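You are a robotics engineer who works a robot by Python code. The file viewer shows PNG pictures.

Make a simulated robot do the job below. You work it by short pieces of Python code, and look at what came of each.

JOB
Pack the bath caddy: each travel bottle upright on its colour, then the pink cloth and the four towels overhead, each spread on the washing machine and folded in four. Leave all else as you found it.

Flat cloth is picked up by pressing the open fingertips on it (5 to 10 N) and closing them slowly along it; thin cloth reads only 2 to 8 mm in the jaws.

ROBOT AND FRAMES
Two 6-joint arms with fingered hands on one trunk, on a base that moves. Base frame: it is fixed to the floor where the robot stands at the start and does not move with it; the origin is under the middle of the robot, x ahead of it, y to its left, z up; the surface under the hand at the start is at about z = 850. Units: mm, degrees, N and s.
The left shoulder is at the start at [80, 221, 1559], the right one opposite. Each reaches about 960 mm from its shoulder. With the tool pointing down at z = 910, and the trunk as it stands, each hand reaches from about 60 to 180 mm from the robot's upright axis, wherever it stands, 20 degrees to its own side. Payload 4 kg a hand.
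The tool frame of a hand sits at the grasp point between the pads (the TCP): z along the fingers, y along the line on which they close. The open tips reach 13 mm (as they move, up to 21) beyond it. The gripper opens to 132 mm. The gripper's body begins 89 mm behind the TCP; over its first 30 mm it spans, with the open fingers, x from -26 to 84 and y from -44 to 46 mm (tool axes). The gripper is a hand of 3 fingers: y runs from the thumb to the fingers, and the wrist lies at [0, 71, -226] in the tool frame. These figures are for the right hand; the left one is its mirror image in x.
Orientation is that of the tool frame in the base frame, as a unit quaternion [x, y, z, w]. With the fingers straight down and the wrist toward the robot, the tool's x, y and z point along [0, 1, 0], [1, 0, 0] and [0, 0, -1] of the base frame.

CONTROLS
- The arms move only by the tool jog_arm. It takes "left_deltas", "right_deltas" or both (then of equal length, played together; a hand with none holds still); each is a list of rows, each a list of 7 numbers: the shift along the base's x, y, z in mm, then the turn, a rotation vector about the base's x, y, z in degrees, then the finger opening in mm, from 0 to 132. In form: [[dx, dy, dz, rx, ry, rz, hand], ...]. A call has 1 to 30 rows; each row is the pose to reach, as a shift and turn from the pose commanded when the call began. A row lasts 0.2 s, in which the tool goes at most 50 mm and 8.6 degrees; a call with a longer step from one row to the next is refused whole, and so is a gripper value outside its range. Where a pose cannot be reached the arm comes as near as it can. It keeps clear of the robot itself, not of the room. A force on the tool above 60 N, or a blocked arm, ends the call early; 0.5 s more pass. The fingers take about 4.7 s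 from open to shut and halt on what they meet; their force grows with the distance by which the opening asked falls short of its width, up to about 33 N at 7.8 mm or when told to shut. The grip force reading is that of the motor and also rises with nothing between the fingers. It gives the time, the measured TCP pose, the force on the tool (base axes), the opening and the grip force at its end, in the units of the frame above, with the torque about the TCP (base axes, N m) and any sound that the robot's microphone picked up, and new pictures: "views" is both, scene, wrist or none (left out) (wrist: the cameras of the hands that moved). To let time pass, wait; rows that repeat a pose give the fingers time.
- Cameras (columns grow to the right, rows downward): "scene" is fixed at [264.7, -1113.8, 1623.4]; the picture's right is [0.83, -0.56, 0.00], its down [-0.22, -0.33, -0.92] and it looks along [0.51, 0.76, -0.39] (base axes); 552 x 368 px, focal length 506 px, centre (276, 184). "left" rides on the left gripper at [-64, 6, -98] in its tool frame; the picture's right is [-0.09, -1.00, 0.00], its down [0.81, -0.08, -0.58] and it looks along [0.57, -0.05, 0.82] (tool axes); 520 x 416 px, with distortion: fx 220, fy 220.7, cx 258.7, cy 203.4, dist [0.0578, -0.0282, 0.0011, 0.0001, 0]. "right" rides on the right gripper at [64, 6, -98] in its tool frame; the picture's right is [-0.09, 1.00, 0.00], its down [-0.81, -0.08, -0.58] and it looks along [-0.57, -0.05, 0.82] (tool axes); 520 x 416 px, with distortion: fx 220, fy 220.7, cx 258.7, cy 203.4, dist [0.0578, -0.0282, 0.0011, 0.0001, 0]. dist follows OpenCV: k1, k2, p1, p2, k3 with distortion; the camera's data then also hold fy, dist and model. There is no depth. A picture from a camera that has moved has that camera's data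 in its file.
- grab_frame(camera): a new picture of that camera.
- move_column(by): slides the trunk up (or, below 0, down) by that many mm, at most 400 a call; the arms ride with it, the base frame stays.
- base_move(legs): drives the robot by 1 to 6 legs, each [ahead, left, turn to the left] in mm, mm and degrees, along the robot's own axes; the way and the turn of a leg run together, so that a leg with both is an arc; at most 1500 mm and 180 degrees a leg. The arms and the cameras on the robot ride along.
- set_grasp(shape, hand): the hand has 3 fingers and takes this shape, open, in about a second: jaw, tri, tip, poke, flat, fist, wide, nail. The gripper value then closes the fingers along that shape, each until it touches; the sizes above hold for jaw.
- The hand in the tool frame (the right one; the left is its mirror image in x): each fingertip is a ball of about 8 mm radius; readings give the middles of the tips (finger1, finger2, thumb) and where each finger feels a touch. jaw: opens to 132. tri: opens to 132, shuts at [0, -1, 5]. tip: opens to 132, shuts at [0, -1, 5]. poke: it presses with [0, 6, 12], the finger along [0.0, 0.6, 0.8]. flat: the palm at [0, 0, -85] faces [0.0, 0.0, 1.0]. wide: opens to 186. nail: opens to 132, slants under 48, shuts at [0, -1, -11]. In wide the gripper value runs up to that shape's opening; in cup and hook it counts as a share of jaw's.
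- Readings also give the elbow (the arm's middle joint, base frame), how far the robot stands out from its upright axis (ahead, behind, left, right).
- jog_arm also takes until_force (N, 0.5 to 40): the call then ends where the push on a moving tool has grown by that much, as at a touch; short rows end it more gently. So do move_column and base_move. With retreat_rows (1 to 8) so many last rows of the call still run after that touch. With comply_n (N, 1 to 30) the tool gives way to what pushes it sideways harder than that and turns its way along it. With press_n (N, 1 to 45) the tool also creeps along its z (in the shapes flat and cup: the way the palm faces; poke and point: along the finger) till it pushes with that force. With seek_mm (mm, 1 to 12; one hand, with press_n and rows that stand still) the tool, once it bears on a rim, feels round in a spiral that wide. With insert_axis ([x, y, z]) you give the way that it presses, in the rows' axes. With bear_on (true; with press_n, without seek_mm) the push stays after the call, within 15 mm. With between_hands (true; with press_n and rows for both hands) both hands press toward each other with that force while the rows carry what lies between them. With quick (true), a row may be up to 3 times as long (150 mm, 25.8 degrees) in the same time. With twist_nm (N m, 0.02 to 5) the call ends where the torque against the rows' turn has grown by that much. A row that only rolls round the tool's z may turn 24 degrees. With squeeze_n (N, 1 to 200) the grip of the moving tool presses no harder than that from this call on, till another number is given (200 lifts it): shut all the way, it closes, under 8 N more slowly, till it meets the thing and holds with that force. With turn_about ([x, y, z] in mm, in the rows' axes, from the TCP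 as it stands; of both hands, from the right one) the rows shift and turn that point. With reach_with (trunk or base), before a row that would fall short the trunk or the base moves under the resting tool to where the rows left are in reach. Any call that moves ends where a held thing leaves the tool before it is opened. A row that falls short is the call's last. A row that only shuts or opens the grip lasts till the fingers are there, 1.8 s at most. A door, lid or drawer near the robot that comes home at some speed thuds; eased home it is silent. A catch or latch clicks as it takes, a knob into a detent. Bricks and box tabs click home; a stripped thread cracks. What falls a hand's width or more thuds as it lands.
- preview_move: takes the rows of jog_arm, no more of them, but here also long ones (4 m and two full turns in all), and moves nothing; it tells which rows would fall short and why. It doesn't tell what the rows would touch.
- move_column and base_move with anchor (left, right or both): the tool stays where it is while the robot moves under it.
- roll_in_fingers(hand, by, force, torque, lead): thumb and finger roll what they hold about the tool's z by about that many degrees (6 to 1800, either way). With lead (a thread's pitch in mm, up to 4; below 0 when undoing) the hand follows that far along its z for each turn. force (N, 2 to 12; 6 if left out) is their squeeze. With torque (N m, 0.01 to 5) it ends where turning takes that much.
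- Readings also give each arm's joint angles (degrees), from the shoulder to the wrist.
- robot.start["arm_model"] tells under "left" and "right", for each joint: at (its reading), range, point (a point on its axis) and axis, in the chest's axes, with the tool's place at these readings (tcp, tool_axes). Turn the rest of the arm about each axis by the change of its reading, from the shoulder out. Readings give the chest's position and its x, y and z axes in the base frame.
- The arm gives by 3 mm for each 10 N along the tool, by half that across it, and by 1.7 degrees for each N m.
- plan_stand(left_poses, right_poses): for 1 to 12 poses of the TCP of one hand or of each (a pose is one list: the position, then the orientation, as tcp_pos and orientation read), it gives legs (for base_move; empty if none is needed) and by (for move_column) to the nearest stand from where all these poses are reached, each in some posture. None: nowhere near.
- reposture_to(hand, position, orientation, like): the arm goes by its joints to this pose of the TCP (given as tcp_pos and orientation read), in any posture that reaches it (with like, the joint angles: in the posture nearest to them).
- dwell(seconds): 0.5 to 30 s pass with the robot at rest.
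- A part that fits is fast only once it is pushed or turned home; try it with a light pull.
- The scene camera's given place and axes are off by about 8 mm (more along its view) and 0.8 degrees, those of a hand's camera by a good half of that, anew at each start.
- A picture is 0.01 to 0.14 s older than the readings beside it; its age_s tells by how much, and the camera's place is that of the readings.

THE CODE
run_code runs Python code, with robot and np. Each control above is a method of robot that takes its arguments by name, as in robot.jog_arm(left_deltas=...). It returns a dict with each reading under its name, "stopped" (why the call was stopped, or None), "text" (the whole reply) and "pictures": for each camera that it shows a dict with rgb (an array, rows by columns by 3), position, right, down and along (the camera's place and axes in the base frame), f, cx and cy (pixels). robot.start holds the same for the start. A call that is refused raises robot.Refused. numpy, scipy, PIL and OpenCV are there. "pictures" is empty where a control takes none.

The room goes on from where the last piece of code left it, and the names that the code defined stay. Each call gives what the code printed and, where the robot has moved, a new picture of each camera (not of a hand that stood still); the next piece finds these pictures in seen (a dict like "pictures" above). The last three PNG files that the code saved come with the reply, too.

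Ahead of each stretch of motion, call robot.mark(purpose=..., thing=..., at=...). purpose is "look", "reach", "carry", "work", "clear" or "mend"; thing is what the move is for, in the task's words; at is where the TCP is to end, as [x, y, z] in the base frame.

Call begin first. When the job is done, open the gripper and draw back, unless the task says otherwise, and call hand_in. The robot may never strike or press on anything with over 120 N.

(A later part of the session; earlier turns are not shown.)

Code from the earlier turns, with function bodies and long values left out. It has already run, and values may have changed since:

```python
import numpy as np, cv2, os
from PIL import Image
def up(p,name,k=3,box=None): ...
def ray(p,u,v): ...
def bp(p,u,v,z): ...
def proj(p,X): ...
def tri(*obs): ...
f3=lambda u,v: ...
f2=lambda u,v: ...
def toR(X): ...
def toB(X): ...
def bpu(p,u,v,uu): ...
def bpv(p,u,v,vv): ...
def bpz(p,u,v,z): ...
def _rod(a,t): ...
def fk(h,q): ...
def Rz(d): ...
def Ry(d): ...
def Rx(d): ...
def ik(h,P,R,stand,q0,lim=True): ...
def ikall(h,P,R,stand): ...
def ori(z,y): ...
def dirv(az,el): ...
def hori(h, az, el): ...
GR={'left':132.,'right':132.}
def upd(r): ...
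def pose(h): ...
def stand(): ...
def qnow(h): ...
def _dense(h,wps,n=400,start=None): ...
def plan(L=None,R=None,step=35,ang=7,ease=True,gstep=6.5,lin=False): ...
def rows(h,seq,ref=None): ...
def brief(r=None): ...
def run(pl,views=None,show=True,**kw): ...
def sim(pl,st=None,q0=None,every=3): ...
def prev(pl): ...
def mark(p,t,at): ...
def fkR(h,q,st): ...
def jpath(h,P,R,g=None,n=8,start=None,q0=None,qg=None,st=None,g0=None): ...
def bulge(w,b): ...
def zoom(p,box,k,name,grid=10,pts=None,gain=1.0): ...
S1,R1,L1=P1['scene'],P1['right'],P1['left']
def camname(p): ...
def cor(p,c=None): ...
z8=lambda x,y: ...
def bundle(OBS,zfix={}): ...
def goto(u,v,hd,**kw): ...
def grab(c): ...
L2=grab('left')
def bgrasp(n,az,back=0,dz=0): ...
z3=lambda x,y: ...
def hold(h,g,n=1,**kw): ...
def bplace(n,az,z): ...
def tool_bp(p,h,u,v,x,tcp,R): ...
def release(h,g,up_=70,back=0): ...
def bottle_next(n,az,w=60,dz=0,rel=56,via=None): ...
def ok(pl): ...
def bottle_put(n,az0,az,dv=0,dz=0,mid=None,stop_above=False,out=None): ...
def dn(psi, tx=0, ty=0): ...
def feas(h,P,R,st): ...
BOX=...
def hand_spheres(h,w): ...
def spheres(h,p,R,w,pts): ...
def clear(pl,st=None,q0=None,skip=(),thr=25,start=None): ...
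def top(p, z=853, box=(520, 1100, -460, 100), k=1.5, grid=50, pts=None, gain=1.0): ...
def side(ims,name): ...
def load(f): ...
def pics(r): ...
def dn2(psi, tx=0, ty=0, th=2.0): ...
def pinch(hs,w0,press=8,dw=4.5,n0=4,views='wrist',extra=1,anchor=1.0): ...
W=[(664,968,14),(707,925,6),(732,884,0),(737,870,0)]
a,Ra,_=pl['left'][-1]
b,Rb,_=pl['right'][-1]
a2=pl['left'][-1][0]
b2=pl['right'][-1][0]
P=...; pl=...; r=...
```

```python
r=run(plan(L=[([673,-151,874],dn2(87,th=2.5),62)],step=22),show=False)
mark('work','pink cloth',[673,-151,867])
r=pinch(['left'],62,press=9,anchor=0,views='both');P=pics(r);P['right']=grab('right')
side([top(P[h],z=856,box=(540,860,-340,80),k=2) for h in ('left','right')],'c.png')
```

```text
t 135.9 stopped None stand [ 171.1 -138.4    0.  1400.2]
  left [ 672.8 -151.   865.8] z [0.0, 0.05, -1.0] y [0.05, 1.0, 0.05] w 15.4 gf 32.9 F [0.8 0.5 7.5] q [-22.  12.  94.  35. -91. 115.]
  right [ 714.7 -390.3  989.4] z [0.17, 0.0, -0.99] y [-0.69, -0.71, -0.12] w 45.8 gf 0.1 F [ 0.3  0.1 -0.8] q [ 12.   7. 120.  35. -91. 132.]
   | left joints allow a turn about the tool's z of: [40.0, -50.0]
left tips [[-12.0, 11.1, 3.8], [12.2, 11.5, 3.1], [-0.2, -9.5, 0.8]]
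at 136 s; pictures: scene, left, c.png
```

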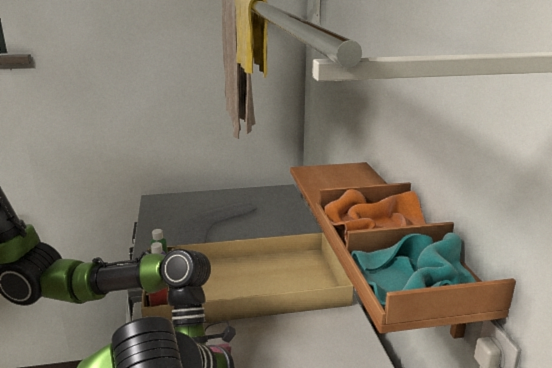

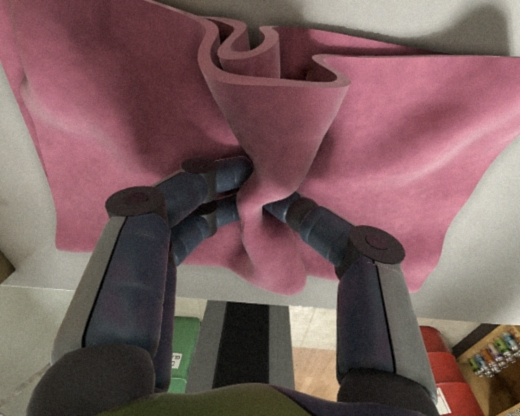

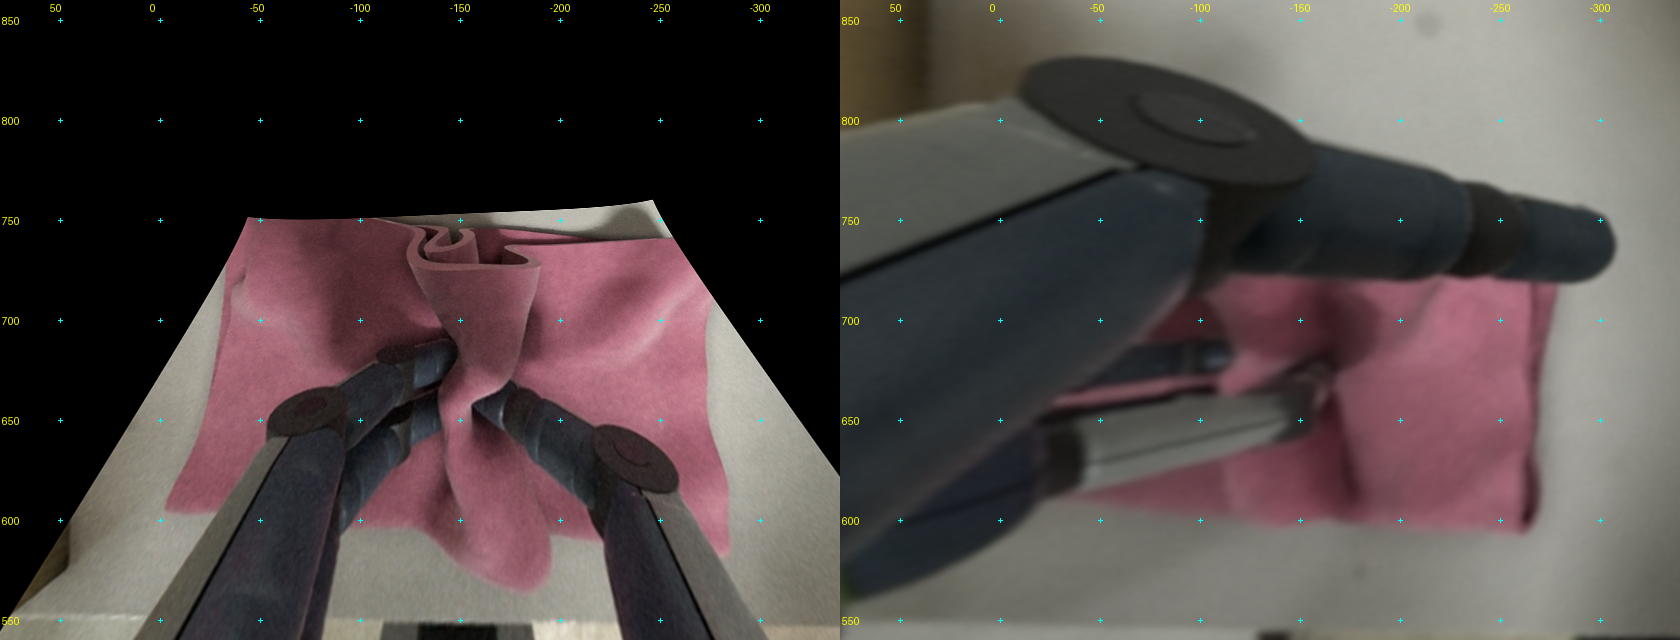

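```python
a,Ra=pose('left')
pl=plan(L=[(a+[0,0,30],Ra),(a+[12,0,100],dn(92,3)),([730,-140,1040],dn(115,6))],step=20,ang=5)
clear(pl,skip=('wm',))
for P_,psi,t in (([790,0,1080],150,8),([810,185,1070],168,10),([820,185,1010],170,10),([900,185,935],172,12),([965,185,886],172,15)):
    q,e_,pts=ik('left',P_,dn(psi,t),stand(),np.array([0,40,60,30,-80,140.]));print(P_,psi,q.round(0),round(e_,1),pts[2].round(0),pts[4].round(0))
if ok(pl):
    r=run(pl,views='both');P=pics(r);P['right']=grab('right')
```

```text
left 11 rows ikerr 0.0 qmin [-22.  13.  94.  25. -98. 115.] qmax [-20.  21. 110.  36. -92. 144.] maxdq 4.0
arm-arm 140 row 6
{}
[790, 0, 1080] 150 [ -6.  24. 113.  15. -91. 161.] 0.0 [ 436.   63. 1073.] [ 698.   35. 1295.]
[810, 185, 1070] 168 [ 15.  24. 108.  19. -86. 159.] 0.0 [ 435.  130. 1075.] [ 703.  200. 1280.]
[820, 185, 1010] 170 [ 14.  21. 103.  17. -76. 159.] 0.0 [ 415.  123. 1064.] [ 712.  197. 1220.]
[900, 185, 935] 172 [ 12.  27.  78.  17. -57. 156.] 0.0 [ 452.  125. 1085.] [ 785.  195. 1141.]
[965, 185, 886] 172 [ 11.  37.  53.  23. -38. 149.] 0.0 [ 503.  131. 1125.] [ 839.  195. 1086.]
t 138.9 stopped None stand [ 171.1 -138.4    0.  1400.2]
  left [ 729.9 -139.6 1036.7] z [0.1, 0.0, -0.99] y [-0.41, 0.91, -0.04] w 14.6 gf 33.4 F [ 0.1 -0.2 -1.3] q [-20.  20. 111.  25. -95. 144.]
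  right [ 714.7 -390.4  989.3] z [0.17, 0.0, -0.99] y [-0.69, -0.71, -0.12] w 45.8 gf 0.0 F [ 0.8  0.2 -0.2] q [ 12.   7. 120.  35. -91. 132.]
   | left joints allow a turn about the tool's z of: [40.0, -30.0]
at 139 s; pictures: scene, left
```

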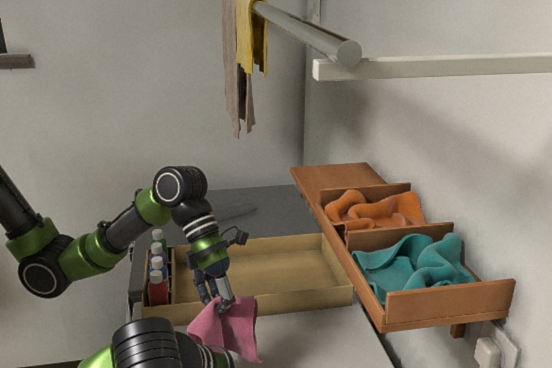

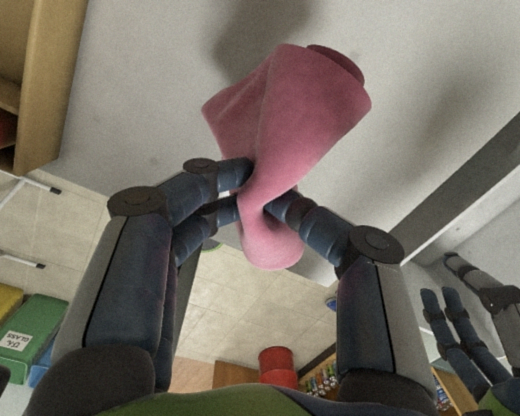

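```python
zoom(P['scene'],(160,260,300,368),7,'a.png',grid=0,gain=1.2);up(P['right'],'b.png',2)
```

```text
at 139 s; pictures: a.png, b.png
```

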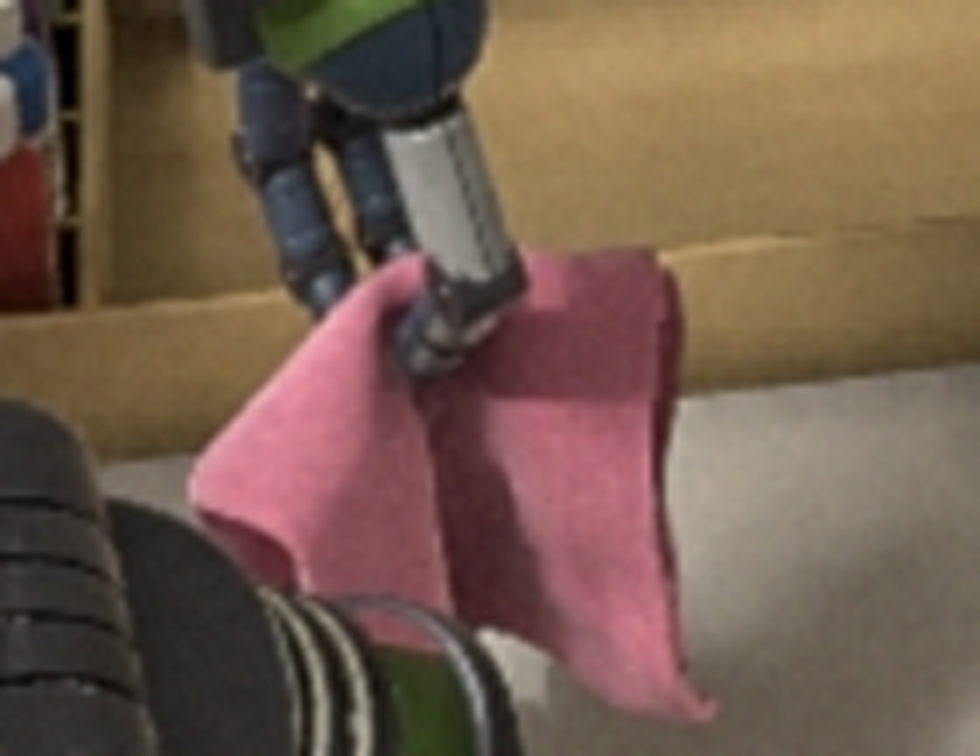

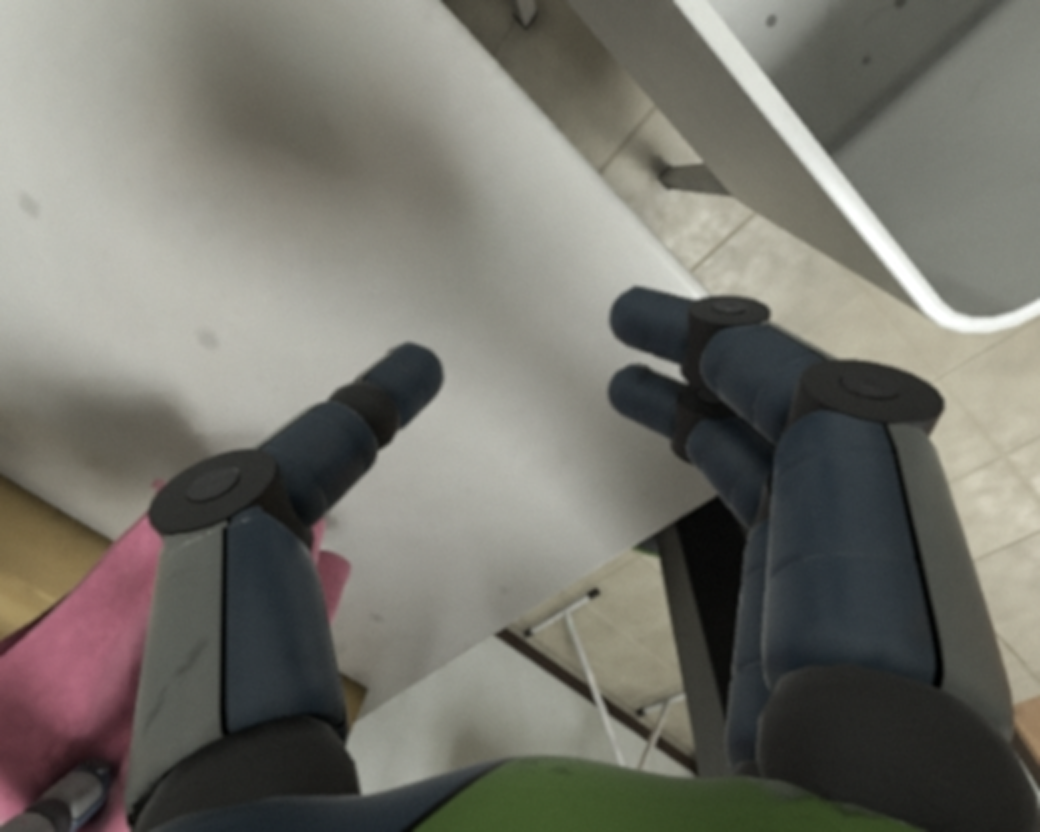

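```python
pl=plan(L=[([785,-10,1088],dn(148,8)),([800,150,1080],dn(165,9)),([808,186,1025],dn(171,10)),([836,186,992],dn(173,10)),([890,186,936],dn(174,12)),([935,186,900],dn(175,14)),([968,186,886],dn(175,15))],step=24,ang=6)
clear(pl)
if ok(pl):
    mark('carry','pink cloth',[968,186,886])
    r=run(pl,views='both');P=pics(r)
    zoom(P['scene'],(220,200,380,330),6,'a.png',grid=0,gain=1.2)
```

```text
left 26 rows ikerr 0.0 qmin [-19.  20.  52.  15. -94. 145.] qmax [ 14.  37. 114.  25. -37. 161.] maxdq 9.0
arm-arm 165 row 0
{('left', 'dry'): (19, 'row', 25, 'sph', 0), ('left', 'wm'): (22, 'row', 25, 'sph', 5)}
t 147.2 stopped None stand [ 171.1 -138.4    0.  1400.2]
  left [967.6 186.5 887.5] z [0.25, -0.0, -0.97] y [-0.96, 0.09, -0.25] w 14.4 gf 33.1 F [-1.4 -0.2  2.6] q [ 11.  36.  55.  19. -39. 154.]
  right [ 714.4 -389.8  989.5] z [0.17, 0.0, -0.99] y [-0.69, -0.71, -0.12] w 45.8 gf 0.1 F [ 0.3  0.6 -0.2] q [ 12.   7. 120.  35. -91. 132.]
   | left joints allow a turn about the tool's z of: [60.0, -10.0]
at 147 s; pictures: scene, left, a.png
```

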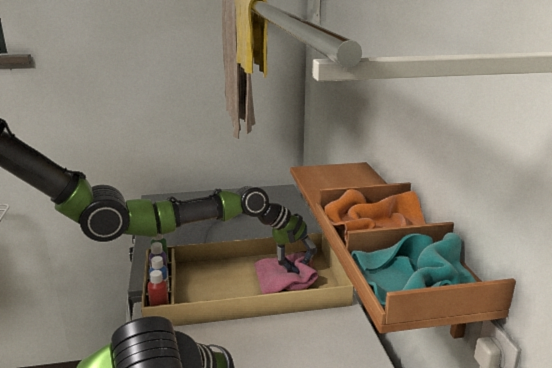

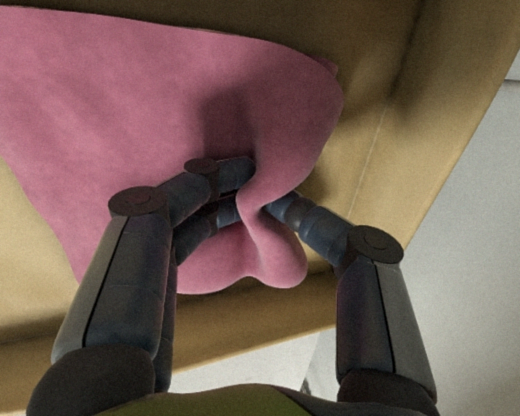

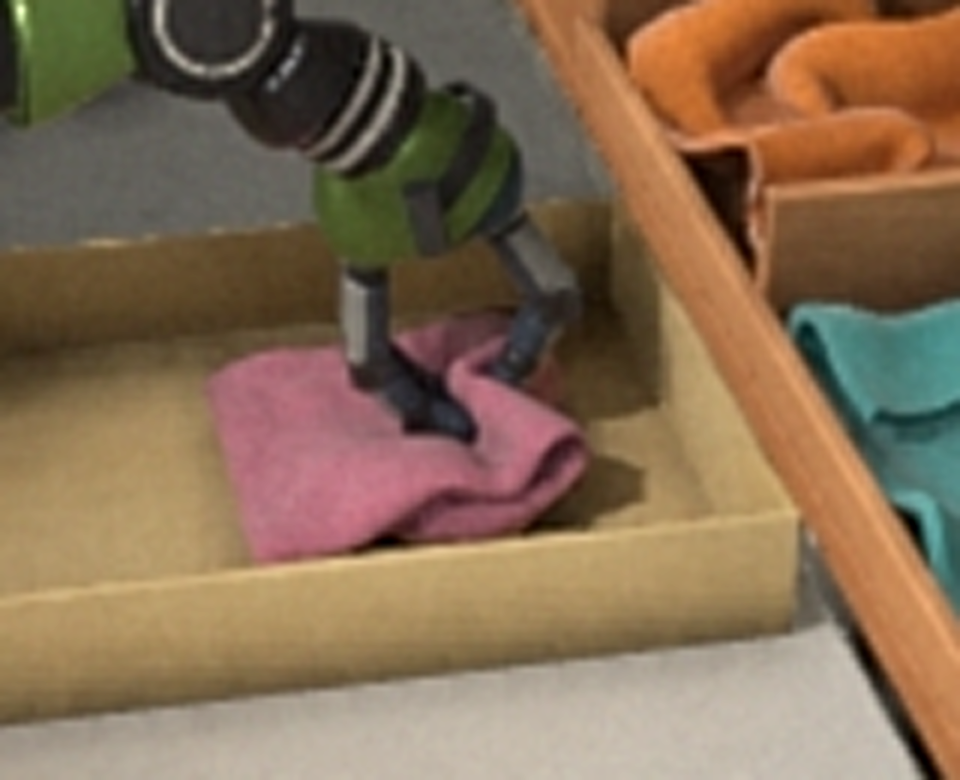

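```python
a,Ra=pose('left');GR['left']=12
y=Ra[:,1]
pl=plan(L=[(a-y*7+[0,0,3],Ra,28),(a-y*12+[0,0,12],Ra,44),(a+[-25,0,55],Ra,50),([880,165,1020],dn(165,15),50)],step=22,gstep=8)
clear(pl,skip=('wm','dry'))
if ok(pl):
    mark('clear','pink cloth',[880,165,1020])
    r=run(pl,views='both');P=pics(r)
    zoom(P['scene'],(220,200,380,330),6,'a.png',grid=0,gain=1.2)
    side([top(P[h],z=868,box=(780,1080,40,340),k=2.5,gain=1.3) for h in ('left','scene')],'c.png')
```

```text
left 13 rows ikerr 0.0 qmin [ 10.  26.  50.  16. -69. 154.] qmax [ 12.  40.  94.  20. -37. 159.] maxdq 8.0
arm-arm 312 row 3
{}
t 150.7 stopped None stand [ 171.1 -138.4    0.  1400.2]
  left [ 880.4  164.9 1017.9] z [0.26, -0.0, -0.96] y [-0.93, 0.26, -0.26] w 50.5 gf 0.1 F [ 0.7  0.5 -1.2] q [ 12.  25.  96.  20. -69. 154.]
  right [ 715.  -389.7  989.3] z [0.17, -0.0, -0.99] y [-0.69, -0.71, -0.12] w 45.8 gf 0.1 F [ 0.2  0.4 -0.3] q [ 12.   7. 120.  35. -91. 132.]
   | left joints allow a turn about the tool's z of: [90.0, -10.0]
at 151 s; pictures: scene, left, a.png, c.png
```

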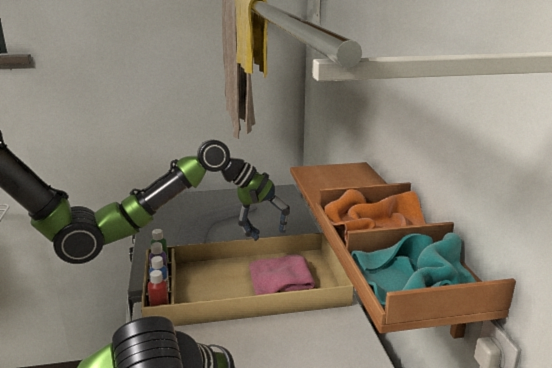

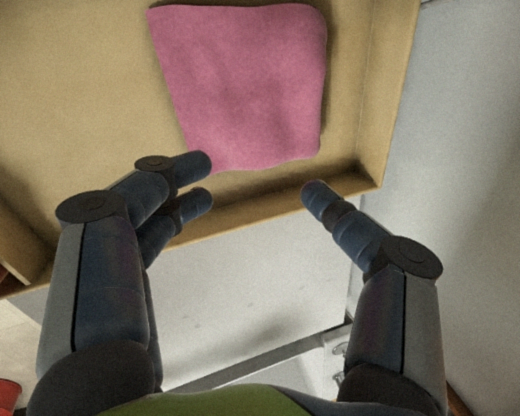

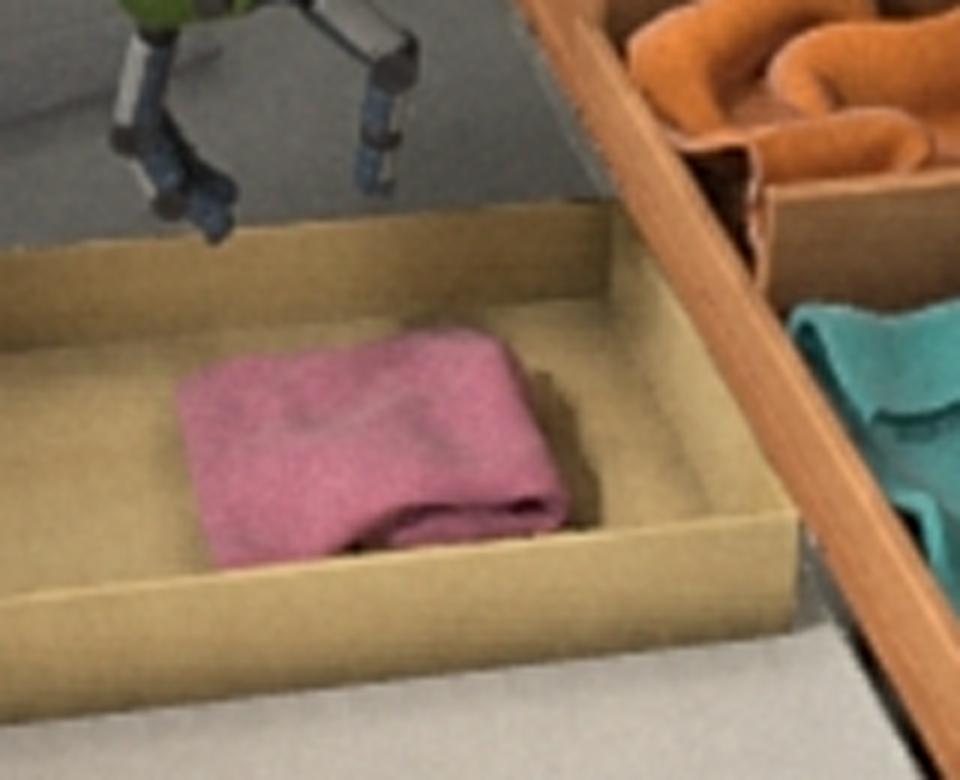

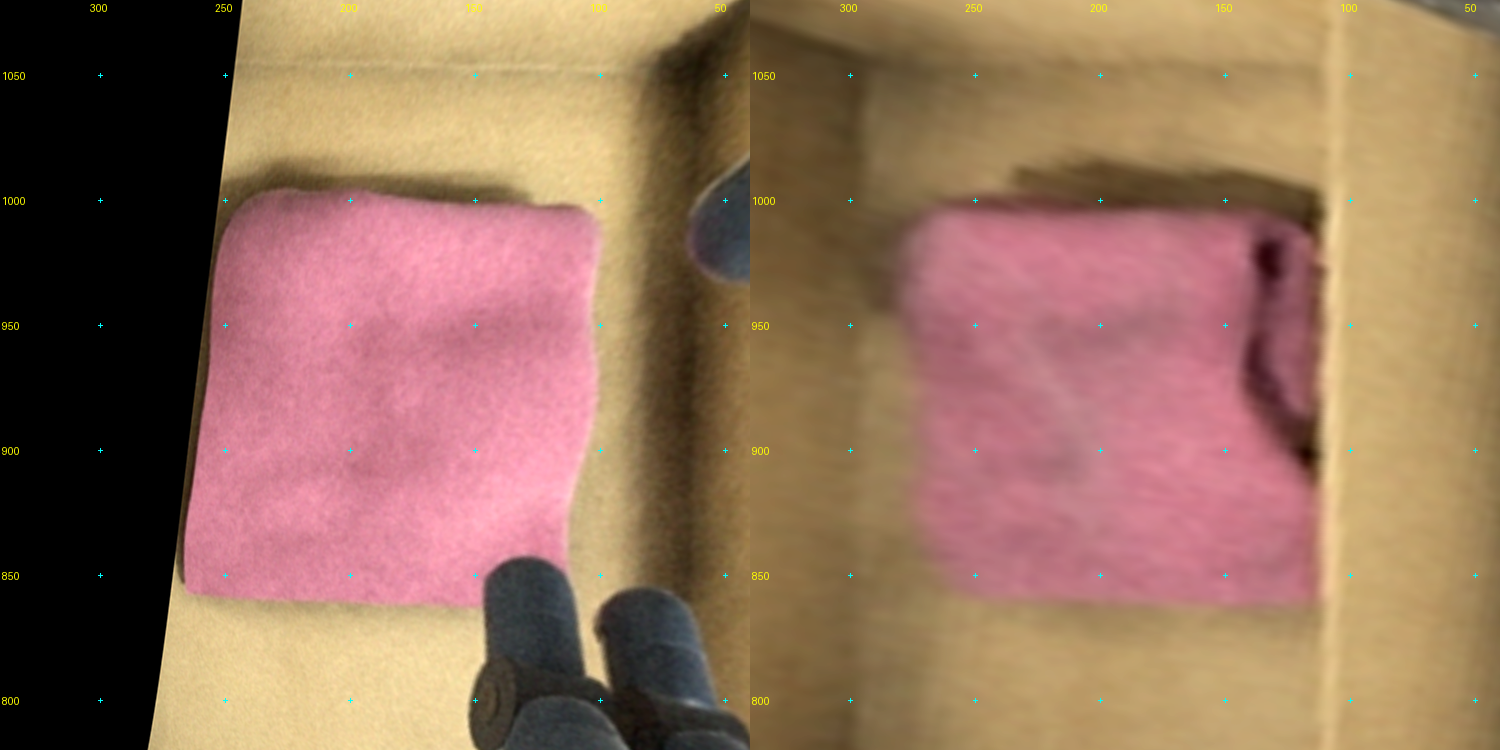

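```python
def avg(c,n=6):
    ps=[grab(c) for _ in range(n)];p=dict(ps[-1]);p['rgb']=np.mean([q['rgb'].astype(float) for q in ps],0).round().astype(np.uint8);return p
Sa=avg('scene');La=avg('left')
pts=[proj(cor(Sa),toB([u,108,z]))[0] for u in (840,880,920,960,1000) for z in (866,880)]
zoom(Sa,(240,245,330,305),14,'a.png',grid=0,gain=1.3,pts=pts)
I=np.array(top(La,z=868,box=(800,1040,80,300),k=3,grid=0)).astype(float)[...,0];I=cv2.GaussianBlur(I,(0,0),4)
Image.fromarray(np.clip((I-np.median(I[200:500,200:500]))*6+128,0,255).astype(np.uint8)).save('b.png')
print(toR(tri((cor(L2),*f2(629,137)),(cor(L1),*f2(952,132)))[0]),toR(tri((cor(L2),*f2(675,119)),(cor(R1),356.5,138.5))[0]),tri((cor(L2),*f2(675,119)),(cor(R1),356.5,138.5))[1],toR(tri((cor(L2),*f2(629,137)),(cor(R1),356.5,138.5))[0]),tri((cor(L2),*f2(629,137)),(cor(R1),356.5,138.5))[1])
zoom(L2,(290,0,400,90),8,'c.png',grid=0,gain=1.5)
```

```text
[1136.4  165.2 1031.3] [1047.2  144.8 1080.7] [9.0, 9.0] [1129.2  167.  1033.5] [1.0, 1.0]
at 151 s; pictures: a.png, b.png, c.png
```

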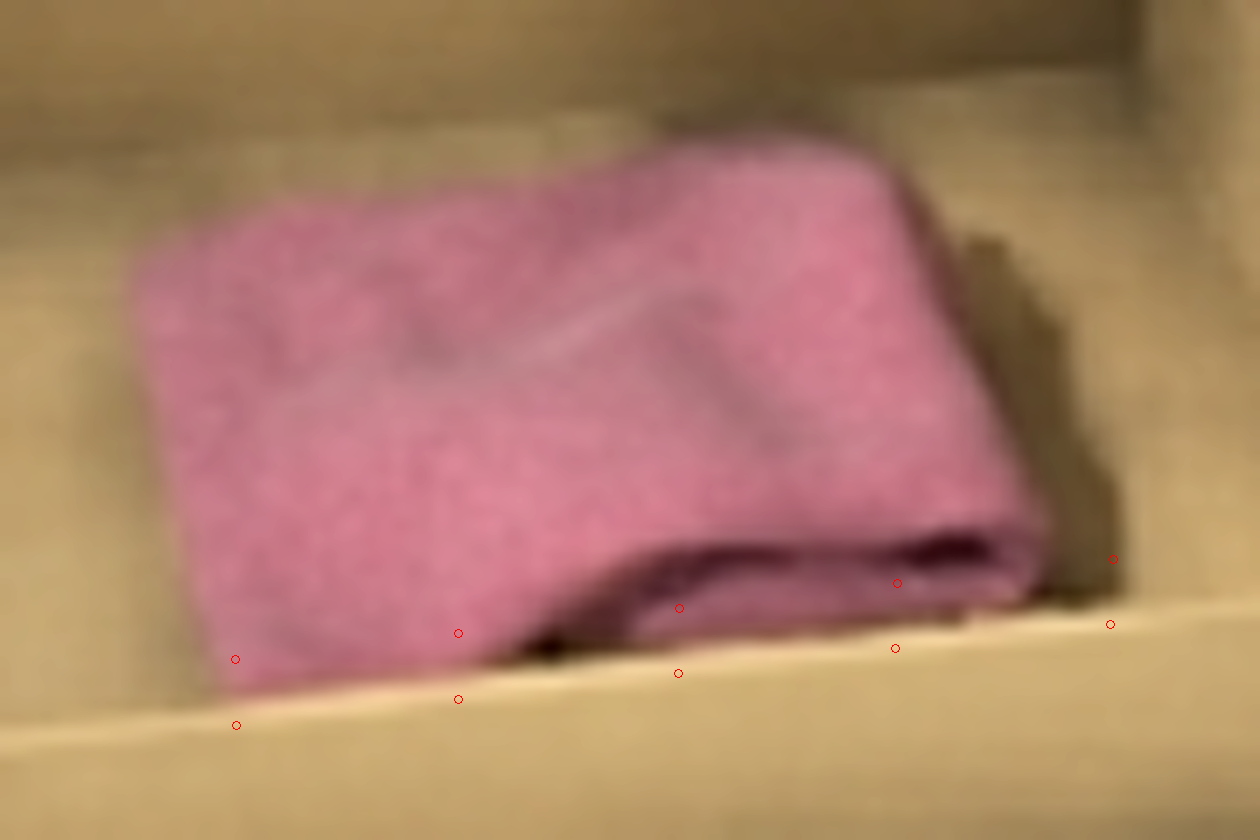

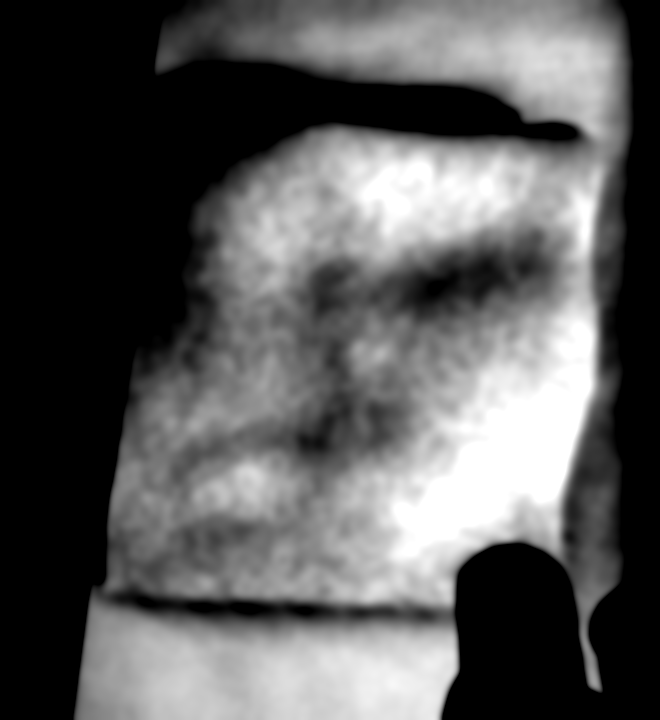

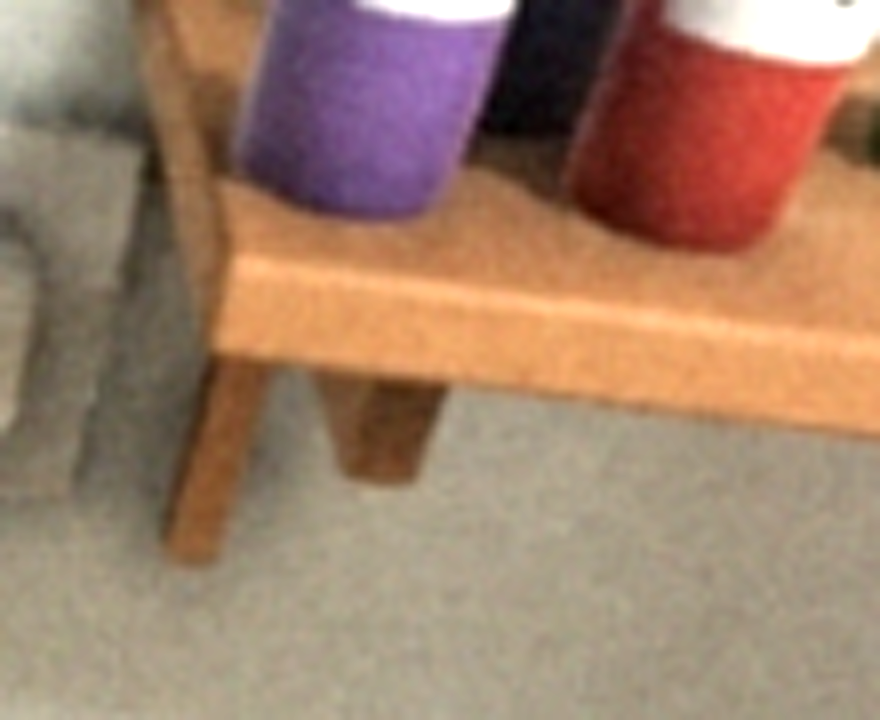

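```python
BOX['brL']=([975,153,1105],[1143,180,1143]);BOX['brR']=([975,-355,1105],[1143,-325,1143])
_hs=hand_spheres
def hand_spheres(h,w):
    S=_hs(h,w);S[18,3]=48;S[17,3]=38;return S
def spheres(h,p,R,w,pts):
    S=hand_spheres(h,w);C=S[:,:3]@R.T+p;r=S[:,3]
    fa=np.array([pts[2]+(pts[4]-pts[2])*t for t in np.linspace(0,1,7)]);ua=np.array([pts[1]+(pts[2]-pts[1])*t for t in np.linspace(0,1,6)])
    return np.vstack([C,fa,ua]),np.r_[r,[65,60,52,42,40,44,46],[65]*6]
st=list(stand());st[3]-=70
for P_,psi,t in (([976,182,880],175,0),([976,182,880],175,-3),([900,182,1000],172,8),([740,186,1045],168,8),([720,186,1035],168,8),([968,186,890],175,5)):
    q,e_,pts=ik('left',P_,dn(psi,t),st,np.array([0,40,60,30,-80,140.]));print(P_,psi,q.round(0),round(e_,1),pts[2].round(0),pts[4].round(0))
```

```text
[976, 182, 880] 175 [  9.  52.  40.  11. -53. 162.] 0.0 [ 567.  133. 1131.] [ 906.  188. 1106.]
[976, 182, 880] 175 [  9.  56.  32.  11. -53. 162.] 0.0 [ 581.  135. 1156.] [ 918.  188. 1109.]
[900, 182, 1000] 172 [ 11.  37.  87.  14. -78. 163.] 0.0 [ 501.  132. 1053.] [ 799.  192. 1214.]
[740, 186, 1045] 168 [  17.   23.  122.   20. -100.  162.] 0.0 [ 424.  135. 1000.] [ 640.  201. 1259.]
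[720, 186, 1035] 168 [  18.   19.  126.   21. -100.  162.] 0.0 [404. 131. 990.] [ 620.  201. 1249.]
[968, 186, 890] 175 [ 10.  45.  54.  12. -55. 162.] 0.0 [ 540.  133. 1093.] [ 878.  192. 1109.]
at 151 s; pictures: none, as the robot has not moved
```

```python
mark('mend','pink cloth',[976,182,880])
r=upd(robot.move_column(by=-70));brief(r)
pl=plan(L=[([950,180,925],dn(173,4),42),([974,181,905],dn(176,-1),40),([975,181,888],dn(176,-1),40)],step=22)
clear(pl,skip=('wm','dry'))
if ok(pl):
    r=run(pl,views='both');P=pics(r)
    zoom(P['scene'],(240,225,350,305),9,'a.png',grid=0,gain=1.3)
```

```text
t 152.1 stopped None stand [ 171.1 -138.4    0.  1330.3]
  left [880.9 165.3 948.8] z [0.26, -0.0, -0.96] y [-0.93, 0.26, -0.26] w 50.5 gf 0.1 F [ 0.3 -0.3 -0.8] q [ 12.  25.  96.  20. -69. 154.]
  right [ 715.2 -390.   920.3] z [0.17, 0.0, -0.99] y [-0.69, -0.71, -0.12] w 45.8 gf 0.0 F [0.3 0.6 0.1] q [ 12.   7. 120.  35. -92. 132.]
left 7 rows ikerr 0.0 qmin [  9.  28.  40.  10. -69. 155.] qmax [ 11.  53.  90.  19. -55. 165.] maxdq 12.0
arm-arm 312 row 6
{('left', 'shelf'): (-9, 'row', 5, 'sph', 18), ('left', 'brL'): (7, 'row', 5, 'sph', 17)}
t 153.9 stopped None stand [ 171.1 -138.4    0.  1330.4]
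  left [974.4 180.9 888.2] z [-0.02, -0.0, -1.0] y [-1.0, 0.07, 0.02] w 41.0 gf 0.0 F [-0.3 -0.5  1.6] q [  9.  51.  45.  10. -58. 165.]
  right [ 714.2 -389.9  919.8] z [0.17, -0.0, -0.99] y [-0.69, -0.71, -0.12] w 45.8 gf 0.1 F [ 0.4  0.5 -0.1] q [ 12.   7. 120.  35. -91. 132.]
   | left joints allow a turn about the tool's z of: [40.0, 0.0]
at 154 s; pictures: scene, right, left, a.png
```

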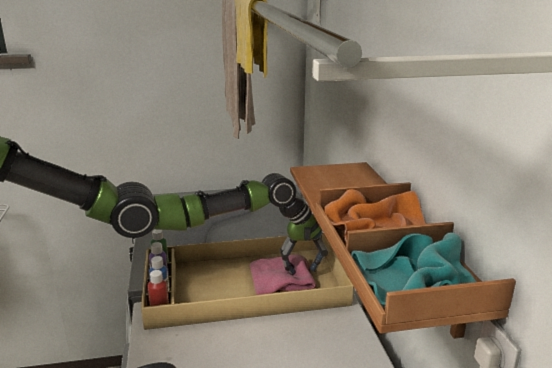

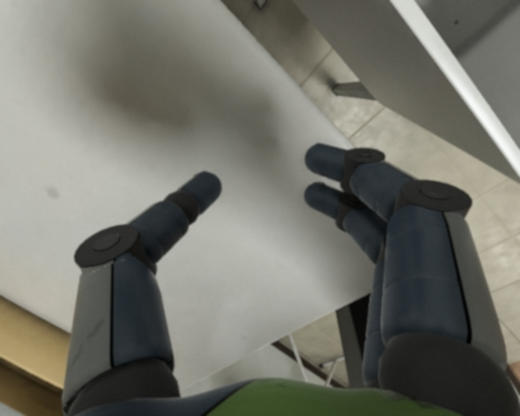

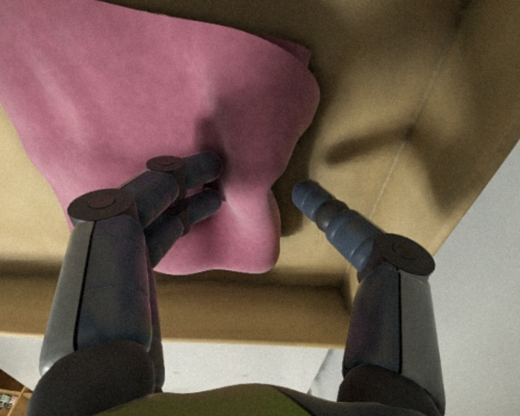

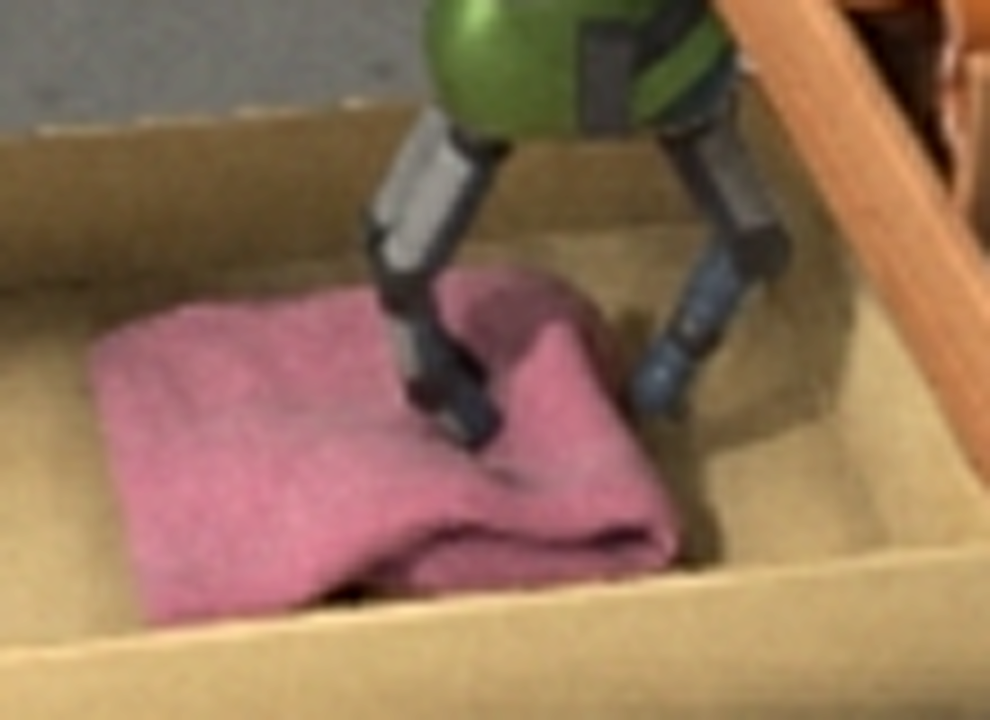

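```python
r=pinch(['left'],41,press=5,anchor=0,n0=3,views='both');P=pics(r)
zoom(P['scene'],(240,225,350,305),9,'a.png',grid=0,gain=1.3)
```

```text
t 158.9 stopped None stand [ 171.1 -138.4    0.  1330.3]
  left [974.1 180.9 881. ] z [-0.02, -0.0, -1.0] y [-1.0, 0.07, 0.02] w 15.8 gf 32.8 F [-1.  -0.9  4.8] q [  9.  51.  44.  10. -56. 164.]
  right [ 714.4 -390.1  919.6] z [0.17, -0.0, -0.99] y [-0.69, -0.71, -0.12] w 45.8 gf 0.1 F [ 0.4  0.4 -0.1] q [ 12.   7. 120.  35. -91. 132.]
   | left joints allow a turn about the tool's z of: [30.0, 0.0]
left tips [[-11.7, 11.7, 2.5], [11.8, 12.3, 2.9], [0.0, -10.4, 0.6]]
at 159 s; pictures: scene, left, a.png
```

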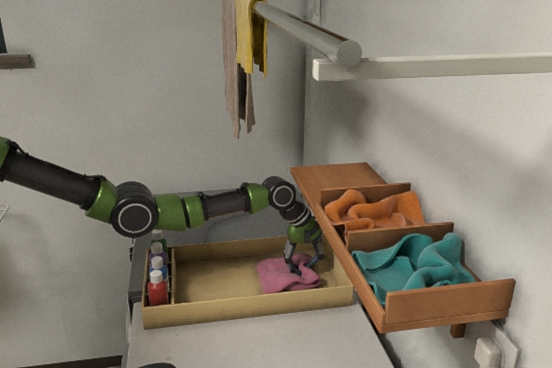

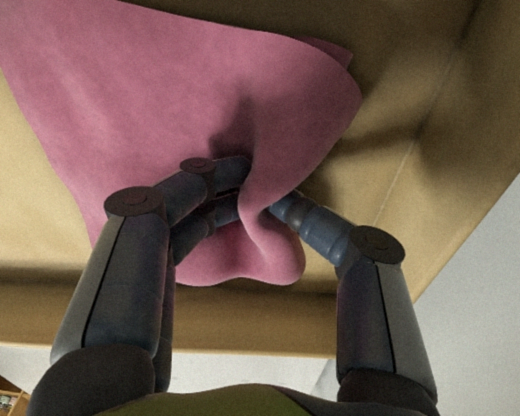

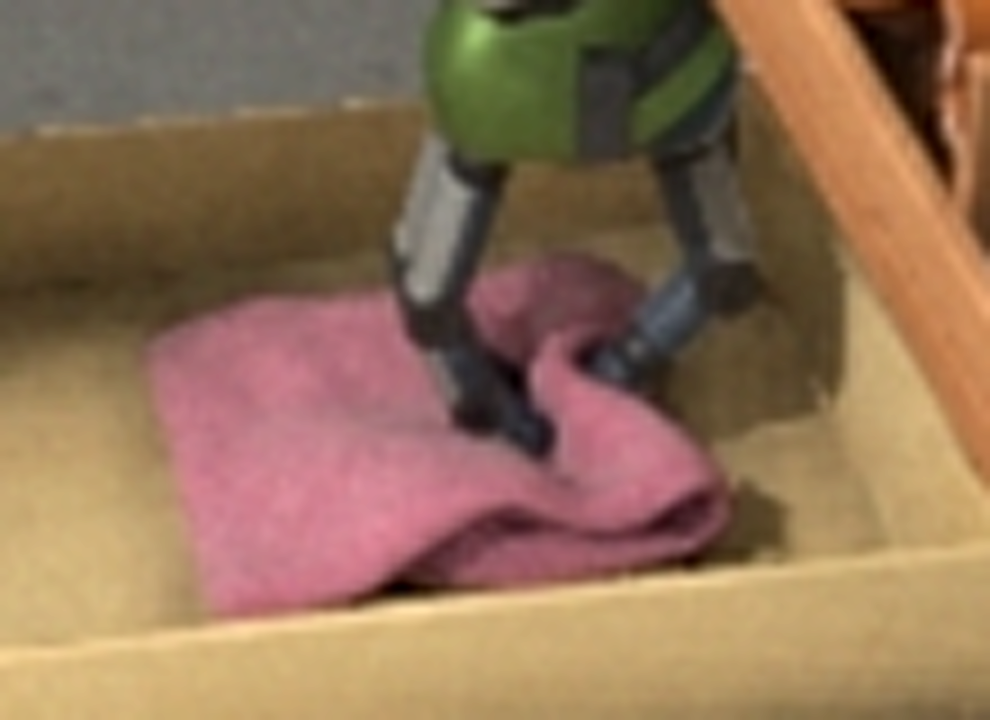

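```python
pl=plan(L=[([958,181,908],dn(175,4)),([915,183,980],dn(173,8)),([850,185,1045],dn(172,8)),([760,186,1052],dn(170,8))],step=22)
clear(pl,skip=('wm','dry'))
if ok(pl):
    r=run(pl,views='both');P=pics(r)
    zoom(avg('scene'),(180,180,320,320),7,'a.png',grid=0,gain=1.3)
```

```text
left 15 rows ikerr 0.0 qmin [  9.  25.  48.  10. -99. 163.] qmax [ 16.  49. 119.  18. -57. 165.] maxdq 12.0
arm-arm 312 row 0
{('left', 'shelf'): (7, 'row', 0, 'sph', 18), ('left', 'brL'): (22, 'row', 0, 'sph', 17)}
t 162.6 stopped None stand [ 171.1 -138.4    0.  1330.3]
  left [ 759.7  185.6 1049.9] z [0.13, 0.0, -0.99] y [-0.98, 0.17, -0.13] w 14.8 gf 32.4 F [ 0.9 -0.1 -1.3] q [  16.   25.  120.   18. -100.  164.]
  right [ 714.9 -389.8  919.5] z [0.17, -0.0, -0.99] y [-0.69, -0.71, -0.12] w 45.8 gf 0.0 F [-0.3  0.5  0. ] q [ 12.   7. 120.  35. -91. 132.]
   | left joints allow a turn about the tool's z of: [50.0, -10.0]
at 163 s; pictures: scene, left, a.png
```

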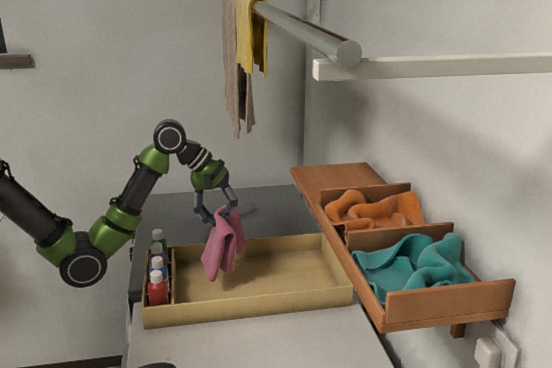

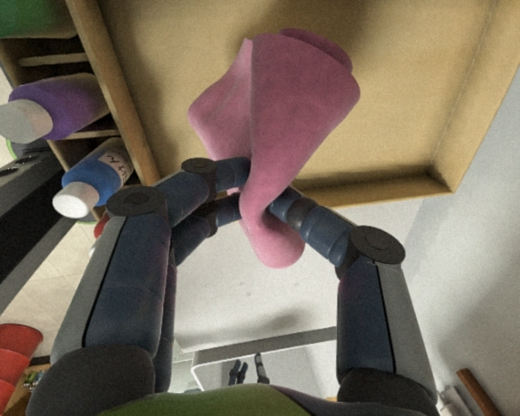

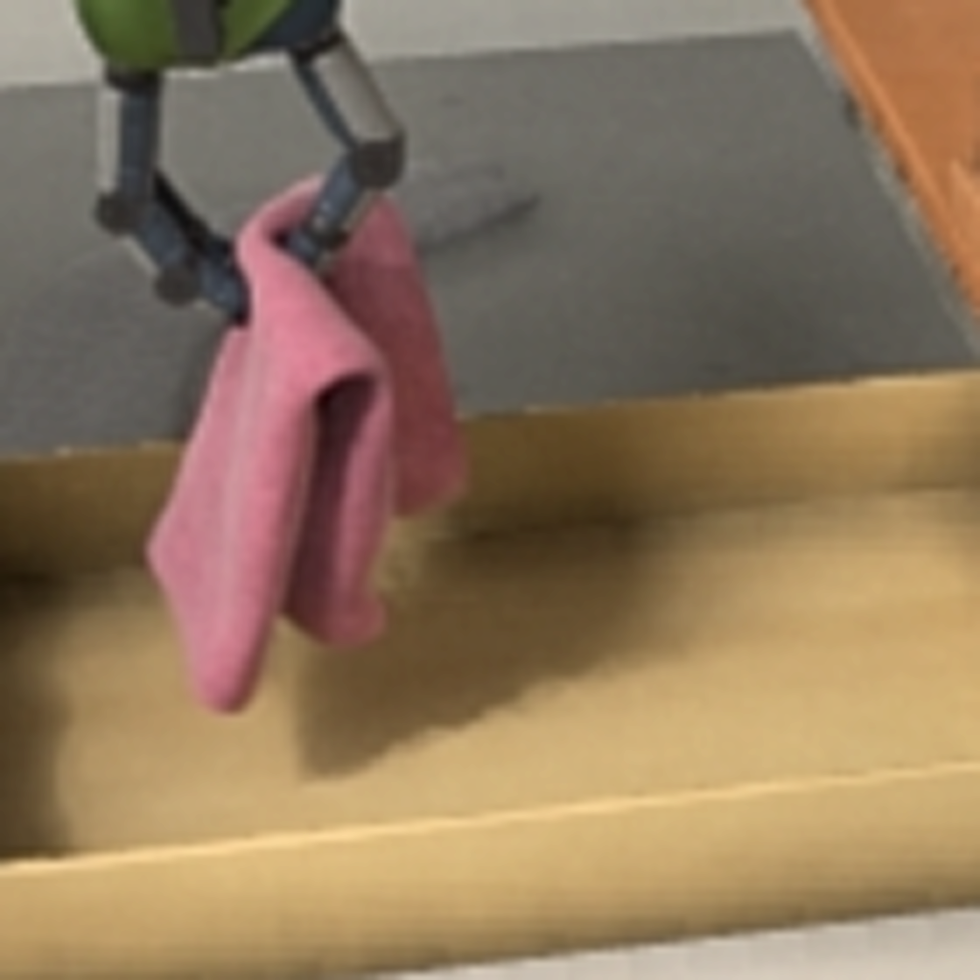

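```python
def clear(pl,st=None,q0=None,skip=(),thr=20,minc=3,quiet=False):
    cur=st is None;st=st or stand();SP={};res={};good=True;msg=[]
    for h in ('left','right'):
        seq=pl.get(h)
        if seq is None:
            if not cur: continue
            seq=[(*pose(h),GR[h])]
        q=qnow(h) if q0 is None else np.array(q0[h],float);SP[h]=[];emax=0;qs=[]
        for i,(p,R,g) in enumerate(seq):
            q,e,pts=ik(h,p,R,st,q);emax=max(emax,e);qs.append(q);C,r=spheres(h,p,R,g,pts);SP[h].append((C,r))
            if h not in pl: continue
            for n,(lo,hi) in BOX.items():
                if n in skip: continue
                d=np.linalg.norm(np.maximum(np.maximum(np.array(lo)-C,C-np.array(hi)),0),axis=1)-r;k=d.argmin()
                if d[k]<res.get((h,n),(thr,))[0]: res[(h,n)]=(round(float(d[k])),'row',i,'sph',int(k))
        qs=np.array(qs)
        if h in pl:
            msg.append(' '.join(map(str,(h,len(seq),'rows ikerr',round(emax,1),'qmin',qs.min(0).round(0),'qmax',qs.max(0).round(0),'maxdq',np.abs(np.diff(qs,axis=0)).max().round() if len(qs)>1 else 0))))
            if emax>3: good=False
    if len(SP)==2:
        n=max(map(len,SP.values()));A=[SP[h]*(n if len(SP[h])==1 else 1) for h in ('left','right')]
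        d=[(np.linalg.norm(a[0][:,None]-b[0][None],axis=2)-a[1][:,None]-b[1][None]).min() for a,b in zip(*A)]
        msg.append('arm-arm %d row %d'%(round(min(d)),int(np.argmin(d))))
        if min(d)<8: good=False
    if any(v[0]<minc for v in res.values()): good=False
    if not quiet or not good: print('\n'.join(msg));print(res,'GOOD' if good else 'NOT CLEAR')
    return good
def go(pl,m=None,skip=(),views='both',minc=3,**kw):
    if not(clear(pl,skip=skip,minc=minc) and ok(pl)): print('NOT RUN');return None
    if m: mark(*m)
    r=run(pl,views=views,**kw);return pics(r)
pl=plan(L=[([860,186,1050],dn(173,16)),([903,186,1034],dn(174,22)),([885,186,1019],dn(174,22)),([815,186,1003],dn(172,18)),([762,186,965],dn(172,12)),([731,186,920],dn(173,6)),([716,186,891],dn(174,3))],step=20)
P=go(pl,('mend','pink cloth',[716,186,891]),skip=('wm','dry'))
if P: zoom(avg('scene'),(160,210,300,320),7,'a.png',grid=0,gain=1.3)
```

```text
left 21 rows ikerr 0.0 qmin [ 12.   8.  98.  15. -97. 161.] qmax [ 16.  32. 118.  18. -69. 165.] maxdq 6.0
arm-arm 312 row 7
{} GOOD
t 168.0 stopped None stand [ 171.1 -138.4    0.  1330.3]
  left [716.2 186.4 891.1] z [0.06, 0.0, -1.0] y [-0.99, 0.11, -0.06] w 14.2 gf 32.9 F [ 0.9 -0.5  0.4] q [ 16.   7. 115.  15. -81. 160.]
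  right [ 714.7 -390.   919.5] z [0.17, -0.0, -0.99] y [-0.69, -0.71, -0.12] w 45.8 gf 0.1 F [ 0.1  0.4 -0.5] q [ 12.   7. 120.  35. -91. 132.]
   | left joints allow a turn about the tool's z of: [70.0, -10.0]
at 168 s; pictures: scene, left, a.png
```

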